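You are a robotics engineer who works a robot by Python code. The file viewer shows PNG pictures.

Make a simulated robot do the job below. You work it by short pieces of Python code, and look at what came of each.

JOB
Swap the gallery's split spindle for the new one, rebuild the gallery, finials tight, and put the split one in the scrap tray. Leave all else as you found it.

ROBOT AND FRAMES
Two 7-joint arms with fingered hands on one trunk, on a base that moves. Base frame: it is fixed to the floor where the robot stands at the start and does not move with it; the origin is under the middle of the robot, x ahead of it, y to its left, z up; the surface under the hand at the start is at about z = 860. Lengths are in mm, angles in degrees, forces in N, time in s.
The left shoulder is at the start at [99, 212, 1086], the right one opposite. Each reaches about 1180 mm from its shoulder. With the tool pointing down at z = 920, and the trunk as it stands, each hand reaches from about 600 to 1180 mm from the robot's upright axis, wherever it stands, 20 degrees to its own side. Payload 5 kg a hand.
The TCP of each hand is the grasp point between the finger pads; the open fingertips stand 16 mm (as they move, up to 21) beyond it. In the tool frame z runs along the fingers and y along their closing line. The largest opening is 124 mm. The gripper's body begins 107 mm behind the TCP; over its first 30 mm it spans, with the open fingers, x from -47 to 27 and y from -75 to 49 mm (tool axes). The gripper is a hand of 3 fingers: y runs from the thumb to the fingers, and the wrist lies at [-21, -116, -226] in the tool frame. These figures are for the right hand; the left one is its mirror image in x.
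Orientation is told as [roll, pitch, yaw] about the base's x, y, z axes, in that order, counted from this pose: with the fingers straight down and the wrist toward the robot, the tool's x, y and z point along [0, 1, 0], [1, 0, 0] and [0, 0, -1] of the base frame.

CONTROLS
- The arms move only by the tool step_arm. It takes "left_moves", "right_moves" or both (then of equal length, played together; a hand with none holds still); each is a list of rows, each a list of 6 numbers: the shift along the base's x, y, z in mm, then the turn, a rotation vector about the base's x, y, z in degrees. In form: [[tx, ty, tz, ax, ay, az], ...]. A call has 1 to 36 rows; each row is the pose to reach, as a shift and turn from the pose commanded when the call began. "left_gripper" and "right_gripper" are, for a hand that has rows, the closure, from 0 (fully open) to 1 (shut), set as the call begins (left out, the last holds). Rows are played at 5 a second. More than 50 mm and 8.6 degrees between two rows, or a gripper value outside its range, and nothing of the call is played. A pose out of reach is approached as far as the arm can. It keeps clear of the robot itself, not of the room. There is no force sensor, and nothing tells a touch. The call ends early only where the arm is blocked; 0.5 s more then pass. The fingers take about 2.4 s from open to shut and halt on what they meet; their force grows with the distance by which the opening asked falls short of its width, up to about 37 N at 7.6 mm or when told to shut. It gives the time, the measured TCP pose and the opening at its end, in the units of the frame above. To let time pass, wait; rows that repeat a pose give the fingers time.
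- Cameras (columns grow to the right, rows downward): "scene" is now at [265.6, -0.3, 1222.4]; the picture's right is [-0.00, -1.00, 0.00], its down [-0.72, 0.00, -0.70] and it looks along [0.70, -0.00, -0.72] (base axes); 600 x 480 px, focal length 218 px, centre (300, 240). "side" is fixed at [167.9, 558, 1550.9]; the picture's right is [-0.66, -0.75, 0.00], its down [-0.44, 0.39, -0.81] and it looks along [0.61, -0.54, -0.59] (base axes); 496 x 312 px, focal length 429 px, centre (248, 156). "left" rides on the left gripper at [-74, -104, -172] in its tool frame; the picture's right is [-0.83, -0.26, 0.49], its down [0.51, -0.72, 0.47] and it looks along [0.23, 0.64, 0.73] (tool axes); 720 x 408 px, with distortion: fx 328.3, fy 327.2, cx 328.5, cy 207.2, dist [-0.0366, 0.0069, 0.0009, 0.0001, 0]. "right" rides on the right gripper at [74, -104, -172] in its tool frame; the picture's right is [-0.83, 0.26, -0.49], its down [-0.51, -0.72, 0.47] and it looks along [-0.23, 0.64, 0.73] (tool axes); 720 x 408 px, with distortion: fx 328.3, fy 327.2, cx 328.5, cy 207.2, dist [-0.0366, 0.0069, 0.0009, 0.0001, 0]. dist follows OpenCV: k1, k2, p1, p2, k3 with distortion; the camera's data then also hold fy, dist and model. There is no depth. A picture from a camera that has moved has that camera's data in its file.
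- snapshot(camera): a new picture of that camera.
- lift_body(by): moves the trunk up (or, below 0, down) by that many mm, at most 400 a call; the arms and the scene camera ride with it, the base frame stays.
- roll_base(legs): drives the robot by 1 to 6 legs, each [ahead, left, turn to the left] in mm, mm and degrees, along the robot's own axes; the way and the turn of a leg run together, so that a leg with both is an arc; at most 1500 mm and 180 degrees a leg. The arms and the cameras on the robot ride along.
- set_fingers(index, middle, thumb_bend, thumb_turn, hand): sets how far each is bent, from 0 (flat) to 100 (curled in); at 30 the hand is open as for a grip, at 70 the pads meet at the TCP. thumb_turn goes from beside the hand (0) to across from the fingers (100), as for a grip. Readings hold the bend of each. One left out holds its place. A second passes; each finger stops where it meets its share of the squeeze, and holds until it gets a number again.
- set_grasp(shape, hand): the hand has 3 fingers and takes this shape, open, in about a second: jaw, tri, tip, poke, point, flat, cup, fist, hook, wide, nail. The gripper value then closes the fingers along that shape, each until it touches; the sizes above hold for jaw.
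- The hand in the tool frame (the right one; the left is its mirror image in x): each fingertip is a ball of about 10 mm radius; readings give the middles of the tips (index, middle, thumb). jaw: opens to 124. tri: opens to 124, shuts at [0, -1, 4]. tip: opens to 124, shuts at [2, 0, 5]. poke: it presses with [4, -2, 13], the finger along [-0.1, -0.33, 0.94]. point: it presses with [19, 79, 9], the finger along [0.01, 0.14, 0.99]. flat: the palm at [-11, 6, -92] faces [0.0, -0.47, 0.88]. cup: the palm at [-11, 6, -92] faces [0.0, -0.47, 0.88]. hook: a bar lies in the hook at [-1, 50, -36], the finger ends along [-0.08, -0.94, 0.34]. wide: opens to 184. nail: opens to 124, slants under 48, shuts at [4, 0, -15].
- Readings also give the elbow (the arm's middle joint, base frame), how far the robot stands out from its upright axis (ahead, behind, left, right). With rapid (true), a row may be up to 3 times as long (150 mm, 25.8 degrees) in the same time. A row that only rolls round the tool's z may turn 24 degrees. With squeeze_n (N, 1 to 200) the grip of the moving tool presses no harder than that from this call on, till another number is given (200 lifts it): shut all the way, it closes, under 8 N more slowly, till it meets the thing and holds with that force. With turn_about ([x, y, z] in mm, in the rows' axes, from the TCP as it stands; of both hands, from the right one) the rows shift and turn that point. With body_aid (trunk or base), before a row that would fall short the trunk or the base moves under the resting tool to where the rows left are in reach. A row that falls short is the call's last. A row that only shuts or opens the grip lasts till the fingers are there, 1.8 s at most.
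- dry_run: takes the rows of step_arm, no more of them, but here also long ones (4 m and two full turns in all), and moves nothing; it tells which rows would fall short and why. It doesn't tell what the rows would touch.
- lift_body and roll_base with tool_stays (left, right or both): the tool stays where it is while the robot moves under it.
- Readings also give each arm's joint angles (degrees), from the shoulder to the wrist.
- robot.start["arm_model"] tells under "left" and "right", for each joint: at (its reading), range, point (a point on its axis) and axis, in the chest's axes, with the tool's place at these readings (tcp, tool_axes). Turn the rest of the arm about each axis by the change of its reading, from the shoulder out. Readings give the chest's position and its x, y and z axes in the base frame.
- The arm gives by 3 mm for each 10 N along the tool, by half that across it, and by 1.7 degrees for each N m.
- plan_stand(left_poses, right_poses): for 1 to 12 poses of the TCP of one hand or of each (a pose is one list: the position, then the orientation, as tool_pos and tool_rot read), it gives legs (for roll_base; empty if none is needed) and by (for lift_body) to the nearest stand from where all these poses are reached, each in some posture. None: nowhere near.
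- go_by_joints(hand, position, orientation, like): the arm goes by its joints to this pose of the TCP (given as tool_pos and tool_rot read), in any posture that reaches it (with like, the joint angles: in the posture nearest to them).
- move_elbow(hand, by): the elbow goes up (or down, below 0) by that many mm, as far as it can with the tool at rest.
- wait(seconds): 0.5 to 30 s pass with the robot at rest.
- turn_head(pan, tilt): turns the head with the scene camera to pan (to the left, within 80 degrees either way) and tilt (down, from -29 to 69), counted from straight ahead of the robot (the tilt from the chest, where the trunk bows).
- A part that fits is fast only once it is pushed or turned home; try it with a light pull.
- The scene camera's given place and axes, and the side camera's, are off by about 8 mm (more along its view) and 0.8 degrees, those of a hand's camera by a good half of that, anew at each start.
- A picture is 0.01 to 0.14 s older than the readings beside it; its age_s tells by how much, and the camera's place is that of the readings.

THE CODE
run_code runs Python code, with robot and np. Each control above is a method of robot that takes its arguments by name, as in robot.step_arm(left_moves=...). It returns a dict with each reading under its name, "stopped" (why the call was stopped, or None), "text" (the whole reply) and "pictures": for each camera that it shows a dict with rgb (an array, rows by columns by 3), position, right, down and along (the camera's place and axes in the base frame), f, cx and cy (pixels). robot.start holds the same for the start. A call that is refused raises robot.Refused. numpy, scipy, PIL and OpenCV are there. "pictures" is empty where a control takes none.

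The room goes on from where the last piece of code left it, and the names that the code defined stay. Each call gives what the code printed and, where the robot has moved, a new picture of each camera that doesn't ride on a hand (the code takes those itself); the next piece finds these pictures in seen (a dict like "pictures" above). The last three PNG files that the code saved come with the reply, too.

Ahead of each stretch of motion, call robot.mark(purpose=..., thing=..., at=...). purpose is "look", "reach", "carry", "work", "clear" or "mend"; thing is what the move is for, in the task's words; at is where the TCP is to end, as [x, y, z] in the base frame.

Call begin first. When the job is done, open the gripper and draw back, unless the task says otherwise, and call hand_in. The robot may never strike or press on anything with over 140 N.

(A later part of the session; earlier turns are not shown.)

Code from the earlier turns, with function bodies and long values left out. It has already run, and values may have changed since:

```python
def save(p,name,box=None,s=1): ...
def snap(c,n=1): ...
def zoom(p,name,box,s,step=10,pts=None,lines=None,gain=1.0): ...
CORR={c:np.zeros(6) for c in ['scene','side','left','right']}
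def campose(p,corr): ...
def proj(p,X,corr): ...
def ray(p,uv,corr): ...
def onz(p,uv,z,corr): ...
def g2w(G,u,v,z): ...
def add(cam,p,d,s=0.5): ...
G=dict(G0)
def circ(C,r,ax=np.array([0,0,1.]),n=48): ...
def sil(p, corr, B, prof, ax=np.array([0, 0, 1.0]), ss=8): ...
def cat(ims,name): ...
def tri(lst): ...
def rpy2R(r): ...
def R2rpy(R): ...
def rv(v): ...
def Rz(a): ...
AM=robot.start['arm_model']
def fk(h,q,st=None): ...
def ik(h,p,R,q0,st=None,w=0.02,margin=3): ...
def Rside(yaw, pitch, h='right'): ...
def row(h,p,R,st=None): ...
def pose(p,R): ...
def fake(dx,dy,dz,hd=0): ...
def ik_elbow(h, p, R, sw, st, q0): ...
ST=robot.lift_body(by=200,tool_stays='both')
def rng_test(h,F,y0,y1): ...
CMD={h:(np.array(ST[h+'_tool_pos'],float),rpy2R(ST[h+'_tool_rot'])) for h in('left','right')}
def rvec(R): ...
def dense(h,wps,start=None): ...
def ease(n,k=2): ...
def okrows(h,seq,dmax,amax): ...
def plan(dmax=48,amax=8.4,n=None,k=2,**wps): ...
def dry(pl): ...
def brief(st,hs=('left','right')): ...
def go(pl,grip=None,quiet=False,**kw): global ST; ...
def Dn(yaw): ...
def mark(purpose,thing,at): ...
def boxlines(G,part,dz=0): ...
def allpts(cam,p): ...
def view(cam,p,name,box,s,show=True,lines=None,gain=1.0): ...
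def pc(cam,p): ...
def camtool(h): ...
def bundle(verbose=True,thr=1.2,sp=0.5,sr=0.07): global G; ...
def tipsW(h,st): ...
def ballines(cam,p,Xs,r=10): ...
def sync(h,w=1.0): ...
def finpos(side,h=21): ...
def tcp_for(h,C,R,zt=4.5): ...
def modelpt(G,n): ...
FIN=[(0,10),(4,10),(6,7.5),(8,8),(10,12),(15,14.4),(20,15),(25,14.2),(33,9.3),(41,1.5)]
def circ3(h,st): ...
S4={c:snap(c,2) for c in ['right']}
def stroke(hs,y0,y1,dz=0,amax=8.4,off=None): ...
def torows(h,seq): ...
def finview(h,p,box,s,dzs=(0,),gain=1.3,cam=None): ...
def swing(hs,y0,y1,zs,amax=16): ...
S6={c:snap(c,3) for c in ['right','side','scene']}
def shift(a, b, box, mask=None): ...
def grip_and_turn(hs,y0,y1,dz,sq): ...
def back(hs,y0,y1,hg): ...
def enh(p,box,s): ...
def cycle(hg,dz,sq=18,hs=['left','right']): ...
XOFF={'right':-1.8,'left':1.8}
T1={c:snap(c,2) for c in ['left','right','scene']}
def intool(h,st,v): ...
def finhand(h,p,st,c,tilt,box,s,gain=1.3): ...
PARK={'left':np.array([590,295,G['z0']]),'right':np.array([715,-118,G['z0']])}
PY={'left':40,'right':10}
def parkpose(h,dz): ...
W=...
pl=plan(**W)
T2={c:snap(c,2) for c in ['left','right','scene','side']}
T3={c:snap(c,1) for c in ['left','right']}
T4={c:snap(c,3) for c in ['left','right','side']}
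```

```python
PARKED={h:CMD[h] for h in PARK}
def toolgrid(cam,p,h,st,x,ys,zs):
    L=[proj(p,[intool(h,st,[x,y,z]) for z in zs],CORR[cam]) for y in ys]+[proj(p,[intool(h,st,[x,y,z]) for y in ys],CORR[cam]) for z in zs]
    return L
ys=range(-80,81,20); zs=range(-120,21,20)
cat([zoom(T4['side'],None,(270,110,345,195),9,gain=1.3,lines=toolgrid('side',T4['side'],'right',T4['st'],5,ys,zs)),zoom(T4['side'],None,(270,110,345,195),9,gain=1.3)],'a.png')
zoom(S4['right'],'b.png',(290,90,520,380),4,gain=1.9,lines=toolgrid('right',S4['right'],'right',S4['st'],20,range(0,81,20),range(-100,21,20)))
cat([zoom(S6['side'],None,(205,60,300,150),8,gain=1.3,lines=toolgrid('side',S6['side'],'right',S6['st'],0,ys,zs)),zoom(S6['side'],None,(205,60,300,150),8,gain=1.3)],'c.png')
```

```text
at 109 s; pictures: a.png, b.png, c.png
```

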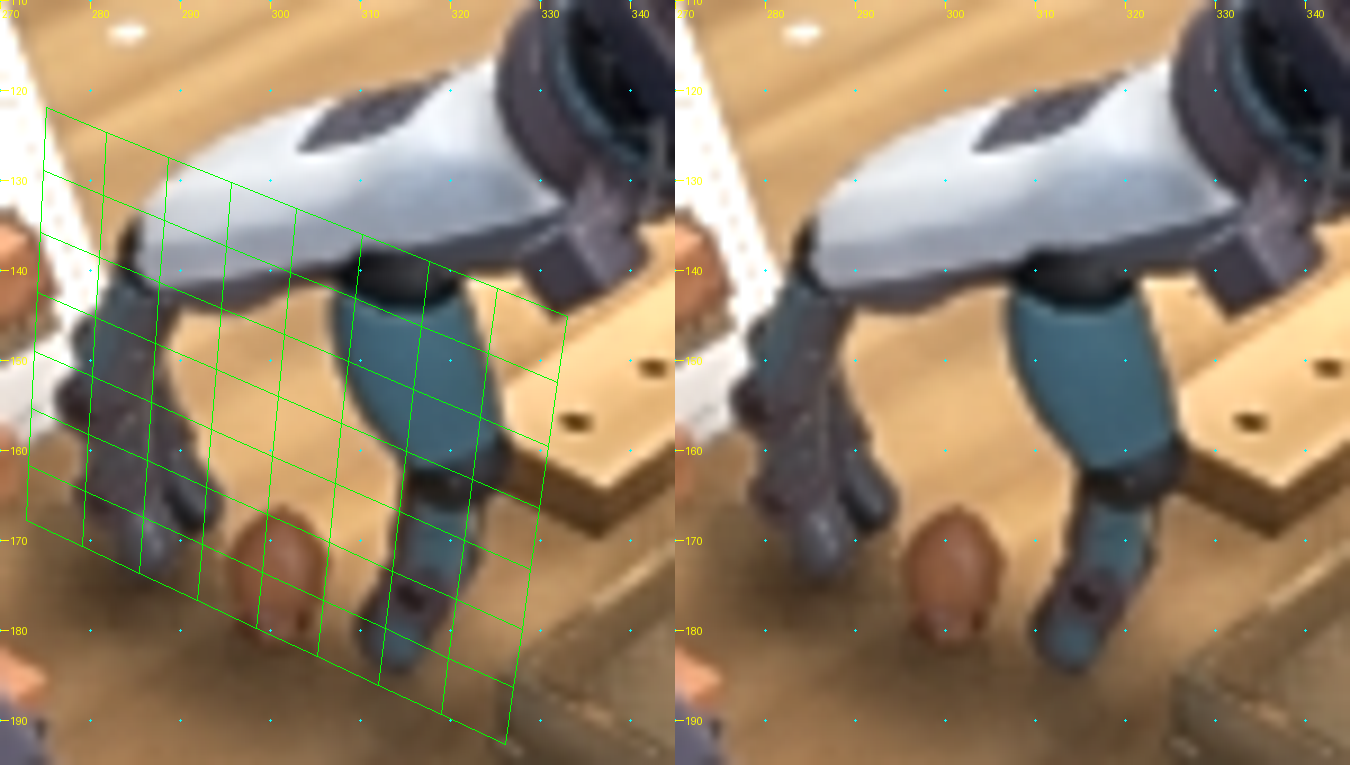

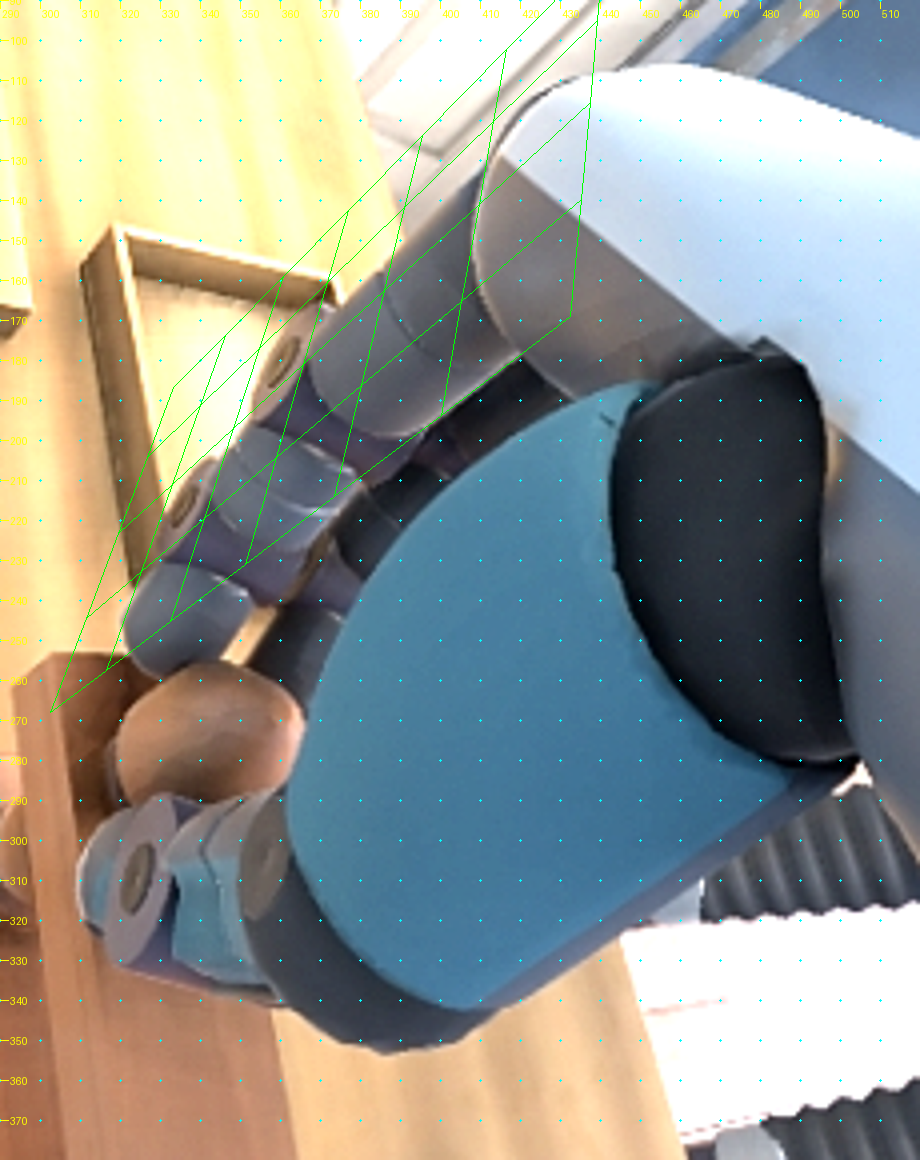

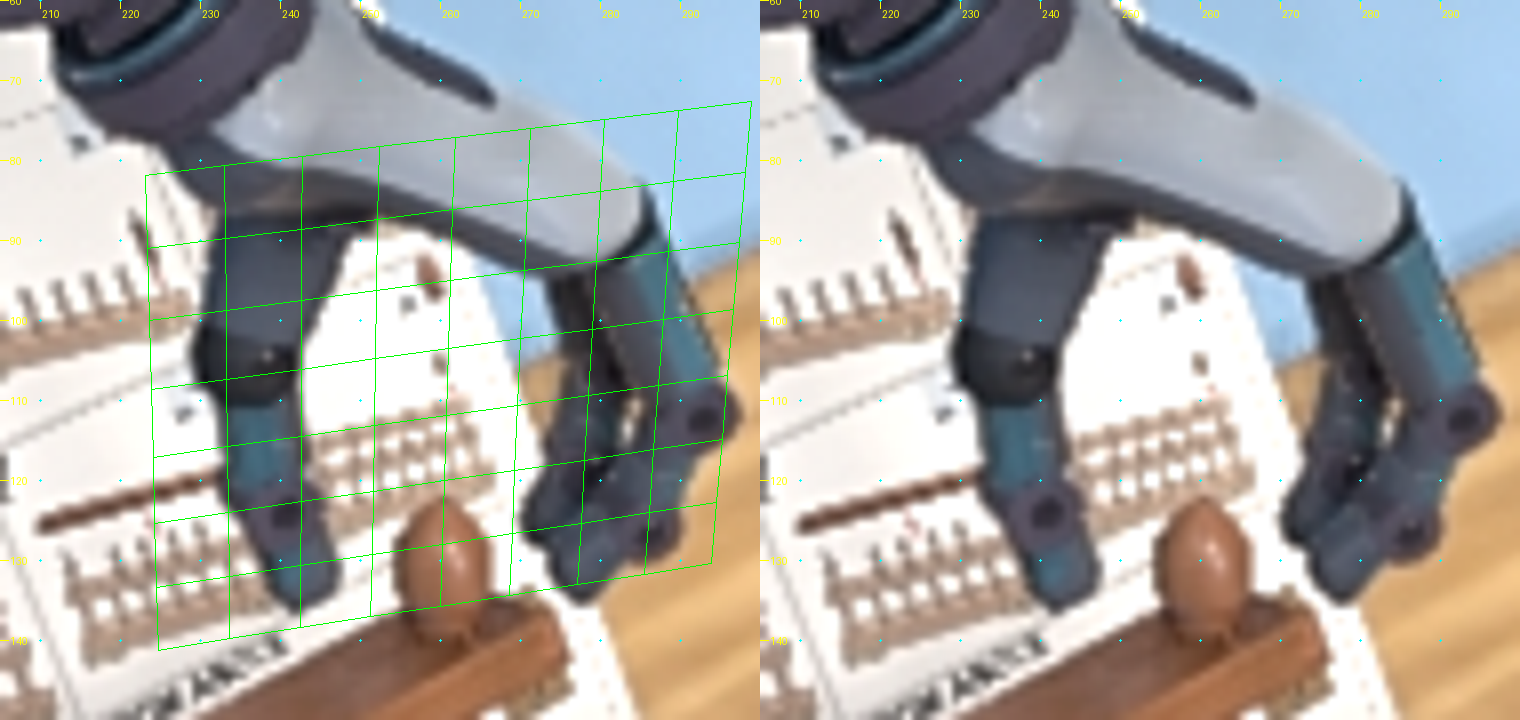

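```python
def edge_x(y): return 411+ (365-y)*0.068
def tabclear(P,r):
    dx=max(edge_x(P[1])-P[0],0); dy=max(P[1]-(363+0.068*(P[0]-411)),0); dz=max(P[2]-860,0)
    return np.sqrt(dx*dx+dy*dy+dz*dz)-r
def armclear(pts):
    E,W=pts[3],pts[5]; c=[]
    for d,r in[(0,55),(90,62),(150,78),(210,66),(290,58),(370,62),(443,72)]:
        c.append(tabclear(W+(E-W)*d/443,r))
    return min(c)
def margin(h,q):
    rg=np.array(AM[h]['range']); return np.minimum(q-rg[:,0],rg[:,1]-q)
def fake(dx,dy,dz,hd=0):
    st=dict(ST); Rb=Rz(hd); st['chest position']=Rb@np.array(ST['chest position'])+[dx,dy,dz]; st['chest axes']=(Rb@np.array(ST['chest axes']).T).T; return st
SPL=g2w(G,G['Lr']/3,0,G['Zb']+32); print(SPL,ST['chest position'])
q0=np.array([70,0,-70,90,-20,-100,150.])
for dx,dy,hd in[(0,0,0),(-100,0,0),(0,150,0),(-80,150,0),(-50,200,-15),(0,200,-25),(-50,250,-25),(-150,150,0)]:
    st=fake(dx,dy,0,hd); S=fk('left',ST['left_joint angles'],st)[2][1]
    print('stand',dx,dy,hd,'left dist',np.linalg.norm(S-[844,160,1187]).round())
    for pit in(15,25):
        s=''
        for sw in(15,30,45,60,75):
            o=ik_elbow('right',SPL,Rside(3.7,pit),sw,st,q0)
            if o: m=margin('right',o[0]); s+=f' | sw{sw}: m{m.min():.0f}(J{m.argmin()+1}) c{armclear(o[1]):.0f}'
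        print('   ',pit,s)
```

```text
[723.65479622 230.12341008 921.03797724] [41.2, -0.5, 1296.0]
stand 0 0 0 left dist 793.0
    15  | sw15: m7(J2) c-2 | sw30: m8(J7) c6 | sw45: m1(J7) c18 | sw60: m-8(J7) c34 | sw75: m-19(J7) c44
    25  | sw15: m6(J2) c26 | sw30: m5(J6) c35 | sw45: m-1(J6) c43 | sw60: m-5(J6) c64 | sw75: m-15(J7) c82
stand -100 0 0 left dist 892.0
    15  | sw15: m2(J2) c15 | sw30: m5(J7) c20 | sw45: m-1(J7) c29 | sw60: m-8(J7) c42 | sw75: m-16(J7) c44
    25  | sw15: m2(J2) c42 | sw30: m6(J2) c48 | sw45: m6(J7) c59 | sw60: m-1(J7) c73 | sw75: m-10(J7) c82
stand 0 150 0 left dist 816.0
    15  | sw15: m20(J2) c-16 | sw30: m12(J6) c-8 | sw45: m4(J6) c6 | sw60: m-4(J7) c26 | sw75: m-16(J7) c44
    25  | sw15: m17(J6) c10 | sw30: m8(J6) c17 | sw45: m0(J6) c23 | sw60: m-5(J6) c56 | sw75: m-12(J7) c79
stand -80 150 0 left dist 893.0
    15  | sw15: m17(J2) c-5 | sw30: m13(J7) c-1 | sw45: m6(J7) c12 | sw60: m-4(J7) c30 | sw75: m-14(J7) c44
    25  | sw15: m16(J2) c20 | sw30: m15(J6) c27 | sw45: m9(J6) c42 | sw60: m3(J7) c60 | sw75: m-9(J7) c82
stand -50 200 -15 left dist 821.0
    15  | sw15: m13(J2) c-2 | sw30: m14(J7) c1 | sw45: m6(J7) c12 | sw60: m-3(J7) c30 | sw75: m-13(J7) c44
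    25  | sw15: m12(J2) c21 | sw30: m17(J2) c27 | sw45: m13(J6) c41 | sw60: m4(J7) c60 | sw75: m-7(J7) c82
stand 0 200 -25 left dist 737.0
    15  | sw15: m10(J2) c-4 | sw30: m14(J2) c-1 | sw45: m7(J7) c11 | sw60: m-2(J7) c29 | sw75: m-13(J7) c44
    25  | sw15: m9(J2) c19 | sw30: m12(J2) c26 | sw45: m11(J6) c40 | sw60: m4(J7) c59 | sw75: m-7(J7) c81
stand -50 250 -25 left dist 800.0
    15  | sw15: m11(J2) c3 | sw30: m15(J7) c5 | sw45: m7(J7) c14 | sw60: m-1(J7) c30 | sw75: m-11(J7) c44
    25  | sw15: m9(J2) c24 | sw30: m14(J2) c30 | sw45: m16(J7) c42 | sw60: m6(J7) c61 | sw75: m-5(J7) c82
stand -150 150 0 left dist 961.0
    15  | sw15: m14(J2) c8 | sw30: m11(J7) c10 | sw45: m4(J7) c20 | sw60: m-4(J7) c35 | sw75: m-13(J7) c44
    25  | sw15: m13(J2) c31 | sw30: m20(J2) c37 | sw45: m12(J7) c49 | sw60: m3(J7) c66 | sw75: m-6(J7) c82
at 109 s; pictures: none, as the robot has not moved
```

```python
def sim(h,seq,q=None,st=None):
    q=np.array(q if q is not None else ST[h+'_joint angles'],float); out=[]
    for p,R in seq:
        q,e=ik(h,p,R,q,st,w=0.05,margin=0.3); pts=fk(h,q,st)[2]; out.append((q.copy(),e,pts))
    return out
def simrep(h,seq,every=3,q=None):
    o=sim(h,seq,q)
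    for i,((q,e,pts),(p,R)) in enumerate(zip(o,seq)):
        if i%every==0 or i==len(seq)-1: print(i,p.round(),q.round().astype(int),'e%.1f'%e,'elbow',pts[3].round(),'wrist',pts[5].round(),'clear %.0f'%armclear(pts))
    return o
PIT=25; TH=G['th']; RS=Rside(TH,PIT); LY=TH-180
def side_tcp(C,R,zt=4.5,x=0.0,y=-0.5): return np.array(C)-R@np.array([x,y,zt])
SPT=side_tcp(SPL,RS); V=np.array([np.cos(np.radians(TH)),np.sin(np.radians(TH)),0]); U=np.array([-V[1],V[0],0])
MIDC=g2w(G,0,0,(G['Zm0']+G['Zm1'])/2-2); LT=MIDC-Dn(LY)@np.array([2.0,-0.5,4.5]); print(LT,SPT)
pL,pR=PARKED['left'][0],PARKED['right'][0]
W={'left':[(pL+[0,0,45],Dn(38)),(pL+[15,-10,150],Dn(-20)),([650,240,1085],Dn(-85)),([715,185,1085],Dn(-160)),(np.r_[LT[:2],1050],Dn(LY))],
   'right':[(pR+[0,0,45],Dn(8)),([690,-90,1000],Rside(75,70)),([630,20,1010],Rside(45,42)),([630,150,985],Rside(20,28)),(SPT-V*70+[0,0,20],RS)]}
pl=plan(**W); print(len(pl['left']),dry(pl))
simrep('left',pl['left']); o=simrep('right',pl['right'],2)
H=45
pl2={'left':pl['left'][::2]+[(LT,Dn(LY))]+[(LT+[0,0,H],Dn(LY))]*3,'right':pl['right'][::2]+[pl['right'][-1]]*2+[(SPT,RS),(SPT+[0,0,16],RS)]}
print(dry(pl2))
```

```text
[726.71318159 175.72029506 960.73013327] [719.61775642 229.35820801 922.93975941]
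29 ['every row is in reach']
0 [592. 293. 900.] [ 120   60 -123  129   41  -84  120] e0.0 elbow [ 328.  609. 1303.] wrist [ 489.  236. 1126.] clear 211
3 [594. 292. 972.] [ 128   67 -122  133   44  -75   98] e0.0 elbow [ 272.  640. 1328.] wrist [ 478.  270. 1197.] clear 282
6 [ 601.  288. 1013.] [ 134   73 -121  132   53  -59   67] e0.0 elbow [ 224.  660. 1332.] wrist [ 487.  316. 1238.] clear 323
9 [ 611.  280. 1041.] [ 137   75 -121  126   74  -47   30] e0.0 elbow [ 210.  664. 1337.] wrist [ 519.  354. 1267.] clear 352
12 [ 626.  265. 1068.] [ 136   71 -116  118  101  -46  -11] e0.0 elbow [ 236.  654. 1346.] wrist [ 573.  370. 1294.] clear 379
15 [ 644.  245. 1084.] [ 130   65 -110  108  121  -56  -45] e0.0 elbow [ 288.  629. 1348.] wrist [ 640.  363. 1309.] clear 392
18 [ 664.  227. 1085.] [ 125   56 -105   97  131  -70  -70] e0.0 elbow [ 348.  590. 1345.] wrist [ 709.  336. 1310.] clear 387
21 [ 686.  208. 1085.] [ 123   47 -103   87  134  -85  -91] e0.0 elbow [ 408.  537. 1343.] wrist [ 773.  288. 1310.] clear 383
24 [ 708.  190. 1085.] [ 121   38 -102   78  132  -99 -111] e0.0 elbow [ 456.  477. 1342.] wrist [ 820.  227. 1310.] clear 383
27 [ 725.  177. 1057.] [ 119   31 -103   73  126 -108 -130] e0.0 elbow [ 486.  428. 1332.] wrist [ 842.  169. 1283.] clear 361
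28 [ 727.  176. 1050.] [ 119   30 -103   72  125 -109 -133] e0.0 elbow [ 489.  422. 1329.] wrist [ 844.  162. 1275.] clear 356
0 [ 715. -115.  892.] [ 119   43 -120  112   43  -52   82] e0.0 elbow [ 431. -515. 1311.] wrist [ 604. -156. 1118.] clear 203
2 [ 715. -115.  932.] [ 122   44 -119  114   47  -54   83] e0.0 elbow [ 425. -521. 1331.] wrist [ 602. -154. 1157.] clear 242
4 [ 711. -111.  963.] [ 122   46 -116  117   47  -56   91] e0.0 elbow [ 411. -536. 1333.] wrist [ 591. -160. 1182.] clear 267
6 [ 702. -103.  986.] [ 122   48 -113  120   46  -59  100] e0.0 elbow [ 402. -546. 1331.] wrist [ 575. -159. 1199.] clear 284
8 [691. -92. 999.] [ 120   49 -111  123   44  -61  110] e0.0 elbow [ 397. -552. 1322.] wrist [ 556. -155. 1205.] clear 290
10 [ 679.  -77. 1003.] [ 117   49 -109  126   37  -65  122] e0.0 elbow [ 397. -553. 1305.] wrist [ 526. -143. 1196.] clear 281
12 [ 661.  -56. 1006.] [ 114   48 -107  130   30  -72  135] e0.0 elbow [ 406. -544. 1285.] wrist [ 491. -121. 1184.] clear 269
14 [ 644.  -29. 1009.] [ 110   44 -105  133   23  -81  147] e0.0 elbow [ 425. -522. 1260.] wrist [ 457.  -90. 1170.] clear 255
16 [6.32e+02 1.00e+00 1.01e+03] [ 106   39 -103  134   18  -90  158] e0.0 elbow [ 449. -487. 1232.] wrist [ 430.  -52. 1154.] clear 240
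18 [ 630.   34. 1009.] [ 102   32 -102  132   14 -100  167] e0.0 elbow [ 475. -437. 1202.] wrist [ 413.   -3. 1138.] clear 222
20 [ 630.   75. 1004.] [  96   23 -100  128    9 -111  172] e0.0 elbow [ 494. -368. 1156.] wrist [ 402.   64. 1116.] clear 192
22 [630. 119. 994.] [  88   17  -96  121    0 -115  172] e20.7 elbow [ 485. -317. 1093.] wrist [ 405.  118. 1087.] clear 152
24 [631. 162. 981.] [  57    2  -70  110  -40 -115  143] e0.0 elbow [ 337. -195.  897.] wrist [ 396.  211. 1066.] clear 46
26 [642. 204. 957.] [  53   -8  -68   97  -50 -115  146] e0.0 elbow [ 307. -115.  889.] wrist [ 415.  288. 1036.] clear 57
28 [650. 225. 943.] [  52  -12  -66   89  -54 -115  150] e0.0 elbow [297. -78. 894.] wrist [ 429.  326. 1019.] clear 45
['every row is in reach']
at 109 s; pictures: scene, side
```

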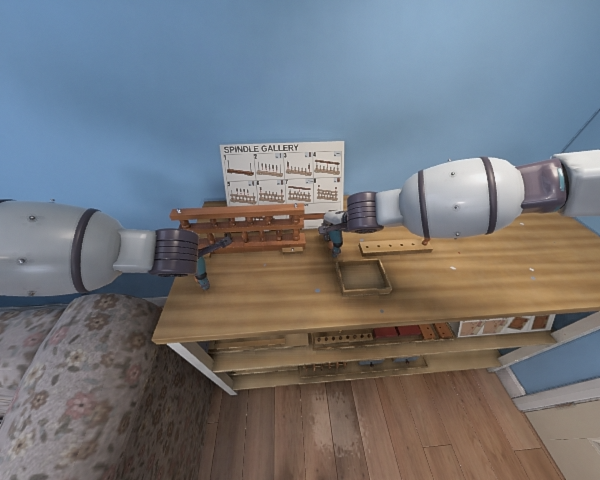

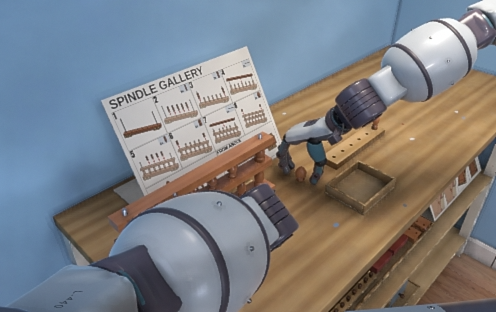

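```python
sc=snap('scene',2)
L=[]
for h in('left','right'):
    pts=fk(h,ST[h+'_joint angles'])[2]; E,Wr=pts[3],pts[5]; C,_=campose(sc,CORR['scene'])
    for d,r in[(0,55),(90,62),(150,78),(210,66),(290,58),(370,62),(443,72)]:
        X=Wr+(E-Wr)*d/443; L.append(proj(sc,circ(X,r,(E-Wr)/443),CORR['scene']))
zoom(sc,'a.png',(0,120,600,330),2,step=1000,lines=L)
STB=SPT-V*55+[0,0,15]
W['right']=[(pR+[0,0,45],Dn(8)),([700,-90,995],Rside(80,62)),([665,0,1005],Rside(55,25)),([655,125,975],Rside(30,14)),(STB,RS)]
pl=plan(**W); print(len(pl['left']),dry(pl)); o=simrep('right',pl['right'],1)
o=simrep('right',[(SPT,RS),(SPT+[0,0,16],RS)],1,q=o[-1][0])
```

```text
29 ['every row is in reach']
0 [ 715. -115.  894.] [ 119   43 -120  112   43  -52   82] e0.0 elbow [ 431. -515. 1312.] wrist [ 604. -156. 1119.] clear 204
1 [ 715. -115.  915.] [ 121   43 -120  113   45  -53   82] e0.0 elbow [ 428. -517. 1324.] wrist [ 604. -154. 1141.] clear 226
2 [ 715. -115.  936.] [ 122   44 -118  114   47  -54   83] e0.0 elbow [ 421. -525. 1331.] wrist [ 602. -159. 1160.] clear 245
3 [ 714. -113.  951.] [ 122   46 -117  115   47  -53   87] e0.0 elbow [ 410. -537. 1330.] wrist [ 598. -168. 1171.] clear 256
4 [ 712. -110.  965.] [ 122   48 -115  117   47  -52   90] e0.0 elbow [ 401. -548. 1327.] wrist [ 593. -176. 1180.] clear 265
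5 [ 709. -106.  977.] [ 121   50 -114  118   47  -51   94] e0.0 elbow [ 392. -557. 1322.] wrist [ 586. -182. 1186.] clear 271
6 [ 706. -100.  986.] [ 120   51 -112  119   45  -50   99] e0.0 elbow [ 384. -564. 1316.] wrist [ 579. -187. 1189.] clear 274
7 [703. -95. 992.] [ 118   52 -110  120   43  -50  104] e0.0 elbow [ 378. -571. 1307.] wrist [ 571. -191. 1188.] clear 273
8 [700. -89. 995.] [ 116   53 -108  121   41  -49  110] e0.0 elbow [ 372. -577. 1296.] wrist [ 562. -193. 1183.] clear 268
9 [696. -83. 997.] [ 113   54 -106  123   35  -50  117] e0.0 elbow [ 366. -581. 1281.] wrist [ 548. -192. 1173.] clear 258
10 [692. -75. 999.] [ 110   55 -104  125   29  -51  124] e0.0 elbow [ 362. -584. 1265.] wrist [ 533. -189. 1162.] clear 247
11 [ 687.  -66. 1001.] [ 106   55 -102  126   22  -52  131] e0.0 elbow [ 359. -585. 1248.] wrist [ 518. -183. 1151.] clear 236
12 [ 682.  -56. 1002.] [ 103   55 -100  128   16  -54  138] e0.0 elbow [ 358. -583. 1230.] wrist [ 504. -175. 1139.] clear 224
13 [ 678.  -45. 1003.] [ 99  54 -98 129  10 -57 144] e0.0 elbow [ 360. -579. 1212.] wrist [ 489. -164. 1126.] clear 211
14 [ 673.  -33. 1004.] [ 96  53 -97 130   4 -60 151] e0.0 elbow [ 363. -571. 1192.] wrist [ 475. -150. 1113.] clear 198
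15 [ 669.  -19. 1005.] [ 92  51 -95 130  -1 -64 156] e0.0 elbow [ 368. -561. 1171.] wrist [ 463. -134. 1100.] clear 185
16 [ 666.   -5. 1005.] [ 89  49 -94 131  -6 -68 161] e0.0 elbow [ 374. -547. 1149.] wrist [ 451. -115. 1086.] clear 171
17 [ 663.   12. 1004.] [ 86  45 -94 130 -10 -74 165] e0.0 elbow [ 387. -523. 1126.] wrist [ 439.  -86. 1074.] clear 156
18 [ 661.   34. 1000.] [ 84  39 -93 129 -14 -83 167] e0.0 elbow [ 404. -487. 1099.] wrist [ 427.  -46. 1062.] clear 138
19 [658.  60. 994.] [ 82  33 -93 126 -18 -90 168] e0.0 elbow [ 419. -444. 1071.] wrist [ 417.   -2. 1047.] clear 119
20 [656.  87. 986.] [ 80  27 -93 123 -21 -97 170] e0.0 elbow [ 429. -398. 1045.] wrist [ 410.   44. 1032.] clear 100
21 [655. 112. 979.] [  78   21  -93  119  -24 -103  171] e0.0 elbow [ 435. -353. 1024.] wrist [ 405.   89. 1017.] clear 83
22 [655. 134. 972.] [  76   16  -92  114  -26 -108  172] e0.0 elbow [ 436. -310. 1007.] wrist [ 403.  132. 1010.] clear 73
23 [656. 154. 966.] [  75   11  -91  110  -25 -113  171] e0.0 elbow [ 437. -268.  997.] wrist [ 406.  173. 1012.] clear 66
24 [657. 174. 959.] [  68    6  -84  105  -31 -115  164] e0.0 elbow [ 406. -225.  957.] wrist [ 412.  214. 1013.] clear 35
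25 [659. 192. 952.] [  62    0  -77  100  -38 -115  158] e0.0 elbow [ 369. -177.  923.] wrist [ 420.  253. 1014.] clear 29
26 [661. 209. 945.] [  57   -6  -72   94  -45 -115  154] e0.0 elbow [ 338. -128.  907.] wrist [ 431.  291. 1014.] clear 43
27 [664. 220. 940.] [  55  -10  -69   89  -49 -115  153] e0.0 elbow [321. -97. 903.] wrist [ 439.  316. 1014.] clear 41
28 [665. 226. 938.] [  54  -12  -67   87  -50 -115  152] e0.0 elbow [313. -81. 903.] wrist [ 444.  327. 1014.] clear 40
0 [720. 229. 923.] [  57  -13  -64   79  -48 -109  155] e0.0 elbow [330. -71. 918.] wrist [499. 331. 999.] clear 34
1 [720. 229. 939.] [  57  -13  -64   80  -48 -110  154] e0.0 elbow [335. -70. 922.] wrist [ 499.  331. 1015.] clear 44
at 109 s; pictures: scene, side, a.png
```

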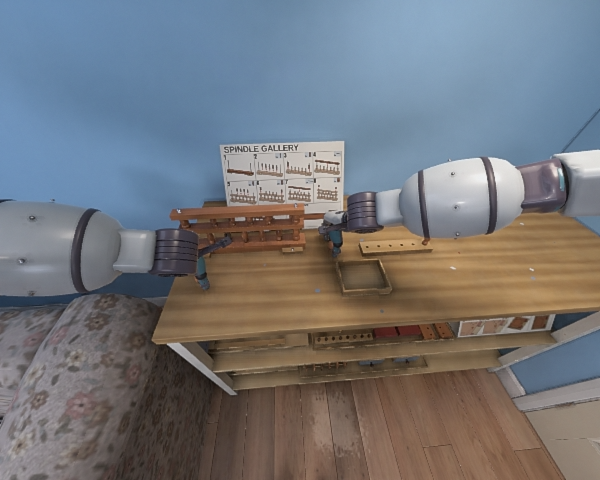

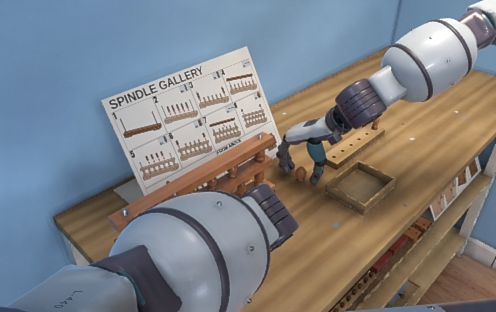

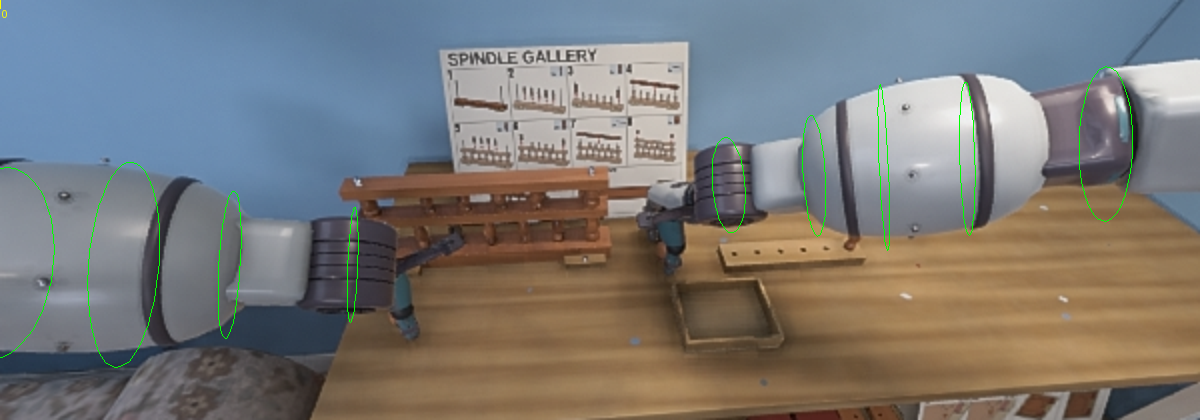

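```python
W['right']=[(pR+[0,0,45],Dn(8)),([700,-90,1000],Rside(80,62)),([660,0,1020],Rside(55,25)),([648,125,1015],Rside(30,14)),([655,205,985],Rside(9,21)),(STB,RS)]
pl=plan(**W); d=dry(pl); print(len(pl['left']),d); o=sim('right',pl['right']); print([round(armclear(x[2])) for x in o])
if d==['every row is in reach']:
    mark('reach','mid rail and split spindle',pl['left'][-1][0])
    go(pl)
    U1={c:snap(c,3) for c in ['left','right','scene','side']}; U1['st']=ST
    save(U1['left'],'a.png',None,2); save(U1['right'],'b.png',None,2)
    print(armclear(fk('right',ST['right_joint angles'])[2]))
```

```text
29 ['every row is in reach']
[204, 226, 246, 258, 267, 274, 276, 276, 272, 264, 254, 244, 233, 221, 209, 195, 179, 165, 150, 136, 122, 107, 96, 38, 28, 42, 55, 46, 40]
left t 115.0 pos [ 724.9  176.  1049.6] rot [0.2, -0.1, -176.1] err [-1.8  0.3 -0.4] [-0.21  0.09  0.16] open 55.4 elbow [489.1, 423.1, 1335.5] q [120, 30, -104, 72, 126, -108, -133] tips [[-7.8, 38.3, 5.2], [15.4, 37.9, 5.2], [0.1, -39.0, 4.3]]
right t 115.0 pos [662.8 224.9 937.2] rot [65.1, -0.1, -86.5] err [-1.9 -0.9 -0.7] [-0.09 -0.11 -0.24] open 54.6 elbow [315.5, -83.5, 903.2] q [54, -12, -68, 87, -50, -115, 153] tips [[8.7, 37.2, 5.6], [-15.8, 38.4, 5.2], [0.3, -39.2, 2.6]]
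40.194226422214555
at 115 s; pictures: scene, side, a.png, b.png
```

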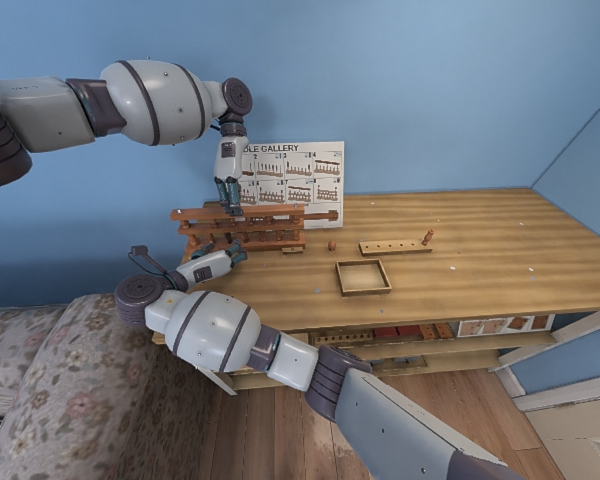

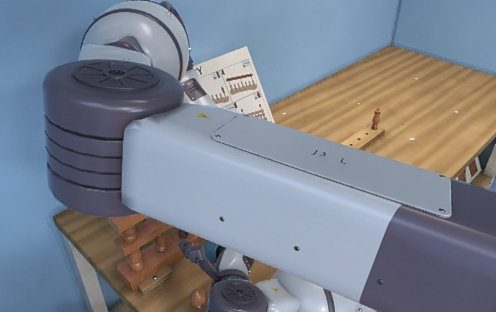

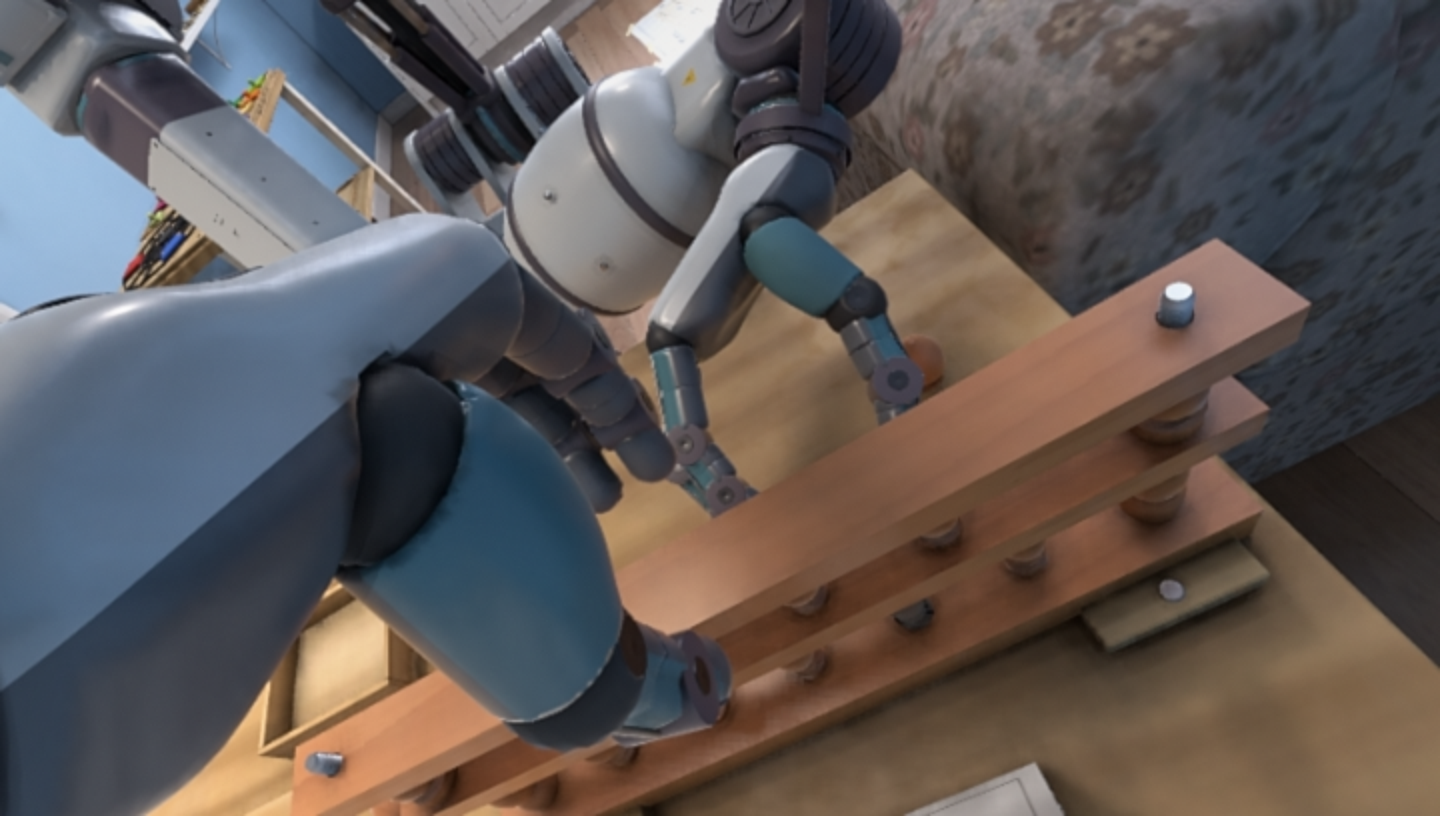

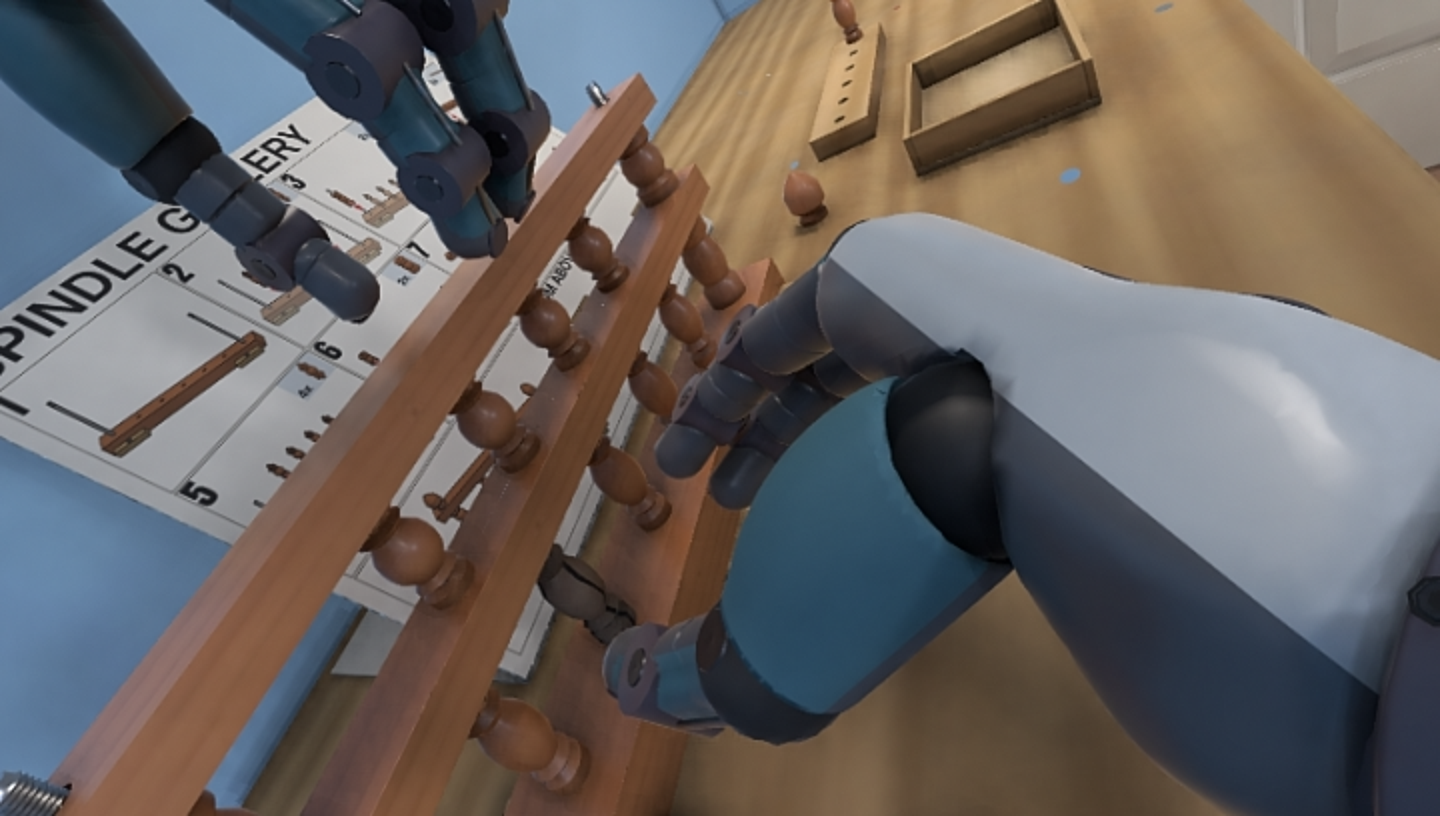

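```python
SP=[(0,9),(4,9),(6.5,7),(9.5,8),(12.5,5.7),(17,7.5),(23,9.4),(30.5,10),(38,9.4),(44,7.5),(48.5,5.7),(51.5,8),(54.5,7),(57,9),(61,9)]
TEN=[(-9,2.5),(-7,4),(0,4)]; SPF=TEN+SP+[(61,4),(68,4),(70,2.5)]
def hole(i): return g2w(G,i*G['Lr']/3,0,G['Zb'])
def splines(cam,p,idx=range(-2,3),prof=SP): return [sil(p,pc(cam,p),hole(i),prof) for i in idx]
view('left',U1['left'],'a.png',(430,110,665,335),6,lines=splines('left',U1['left'],[1,2]),gain=1.3)
view('right',U1['right'],'b.png',(280,0,460,180),7,lines=splines('right',U1['right'],[-2]),gain=1.3)
view('right',U1['right'],'c.png',(215,195,375,408),6,lines=splines('right',U1['right'],[0,1,2]),gain=1.5)
```

```text
a.png left {'top_FLt': (609.6, 117.7), 'top_FLb': (606.2, 135.6), 'top_BLt': (656.6, 149.8), 'top_BLb': (649.6, 167.5), 'mid_FLt': (599.3, 171.9), 'mid_FLb': (596.9, 183.9), 'mid_BLt': (635.2, 202.0), 'mid_BLb': (630.7, 213.5), 'base_FLt': (587.2, 208.9), 'base_FLb': (584.6, 222.8), 'base_BLt': (632.8, 253.0), 'base_BLb': (626.6, 265.1), 'screw_L': (534.3, 231.6), 'cleat_L_FL': (561.5, 208.8), 'cleat_L_FR': (497.1, 242.3), 'cleat_L_BL': (575.1, 222.8), 'cleat_L_BR': (507.8, 256.8)}
b.png right {'top_FRt': (319.7, 36.4), 'top_FRb': (328.2, 50.4), 'top_BRt': (297.9, 50.4), 'top_BRb': (306.5, 63.4), 'mid_FRt': (347.1, 82.2), 'mid_FRb': (354.3, 94.1), 'mid_BRt': (326.1, 92.9), 'mid_BRb': (333.4, 104.1), 'base_FRt': (385.3, 128.8), 'base_FRb': (395.2, 146.0), 'base_BRt': (352.5, 141.4), 'base_BRb': (362.9, 157.1), 'screw_R': (392.5, 156.7), 'cleat_R_FL': (396.3, 174.8), 'cleat_R_FR': (403.6, 139.2), 'cleat_R_BL': (381.6, 179.1), 'cleat_R_BR': (390.2, 143.9), 'h_1': (419.1, 59.6), 'h_2': (421.1, 50.2), 'h_3': (422.8, 41.6), 'h_4': (424.4, 33.7), 'h_5': (425.9, 26.5), 'h_6': (427.2, 19.8), 'sp_white': (320.2, 99.5), 'sp_w1':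 (383.8, 36.9), 'sp_g1': (369.0, 46.1), 'sp_g2': (372.0, 46.8), 'sp_red': (447.8, 3.7), 'f_pBR': (356.1, 111.0), 'sp_lb': (396.7, 82.5)}
c.png right {}
at 115 s; pictures: a.png, b.png, c.png
```

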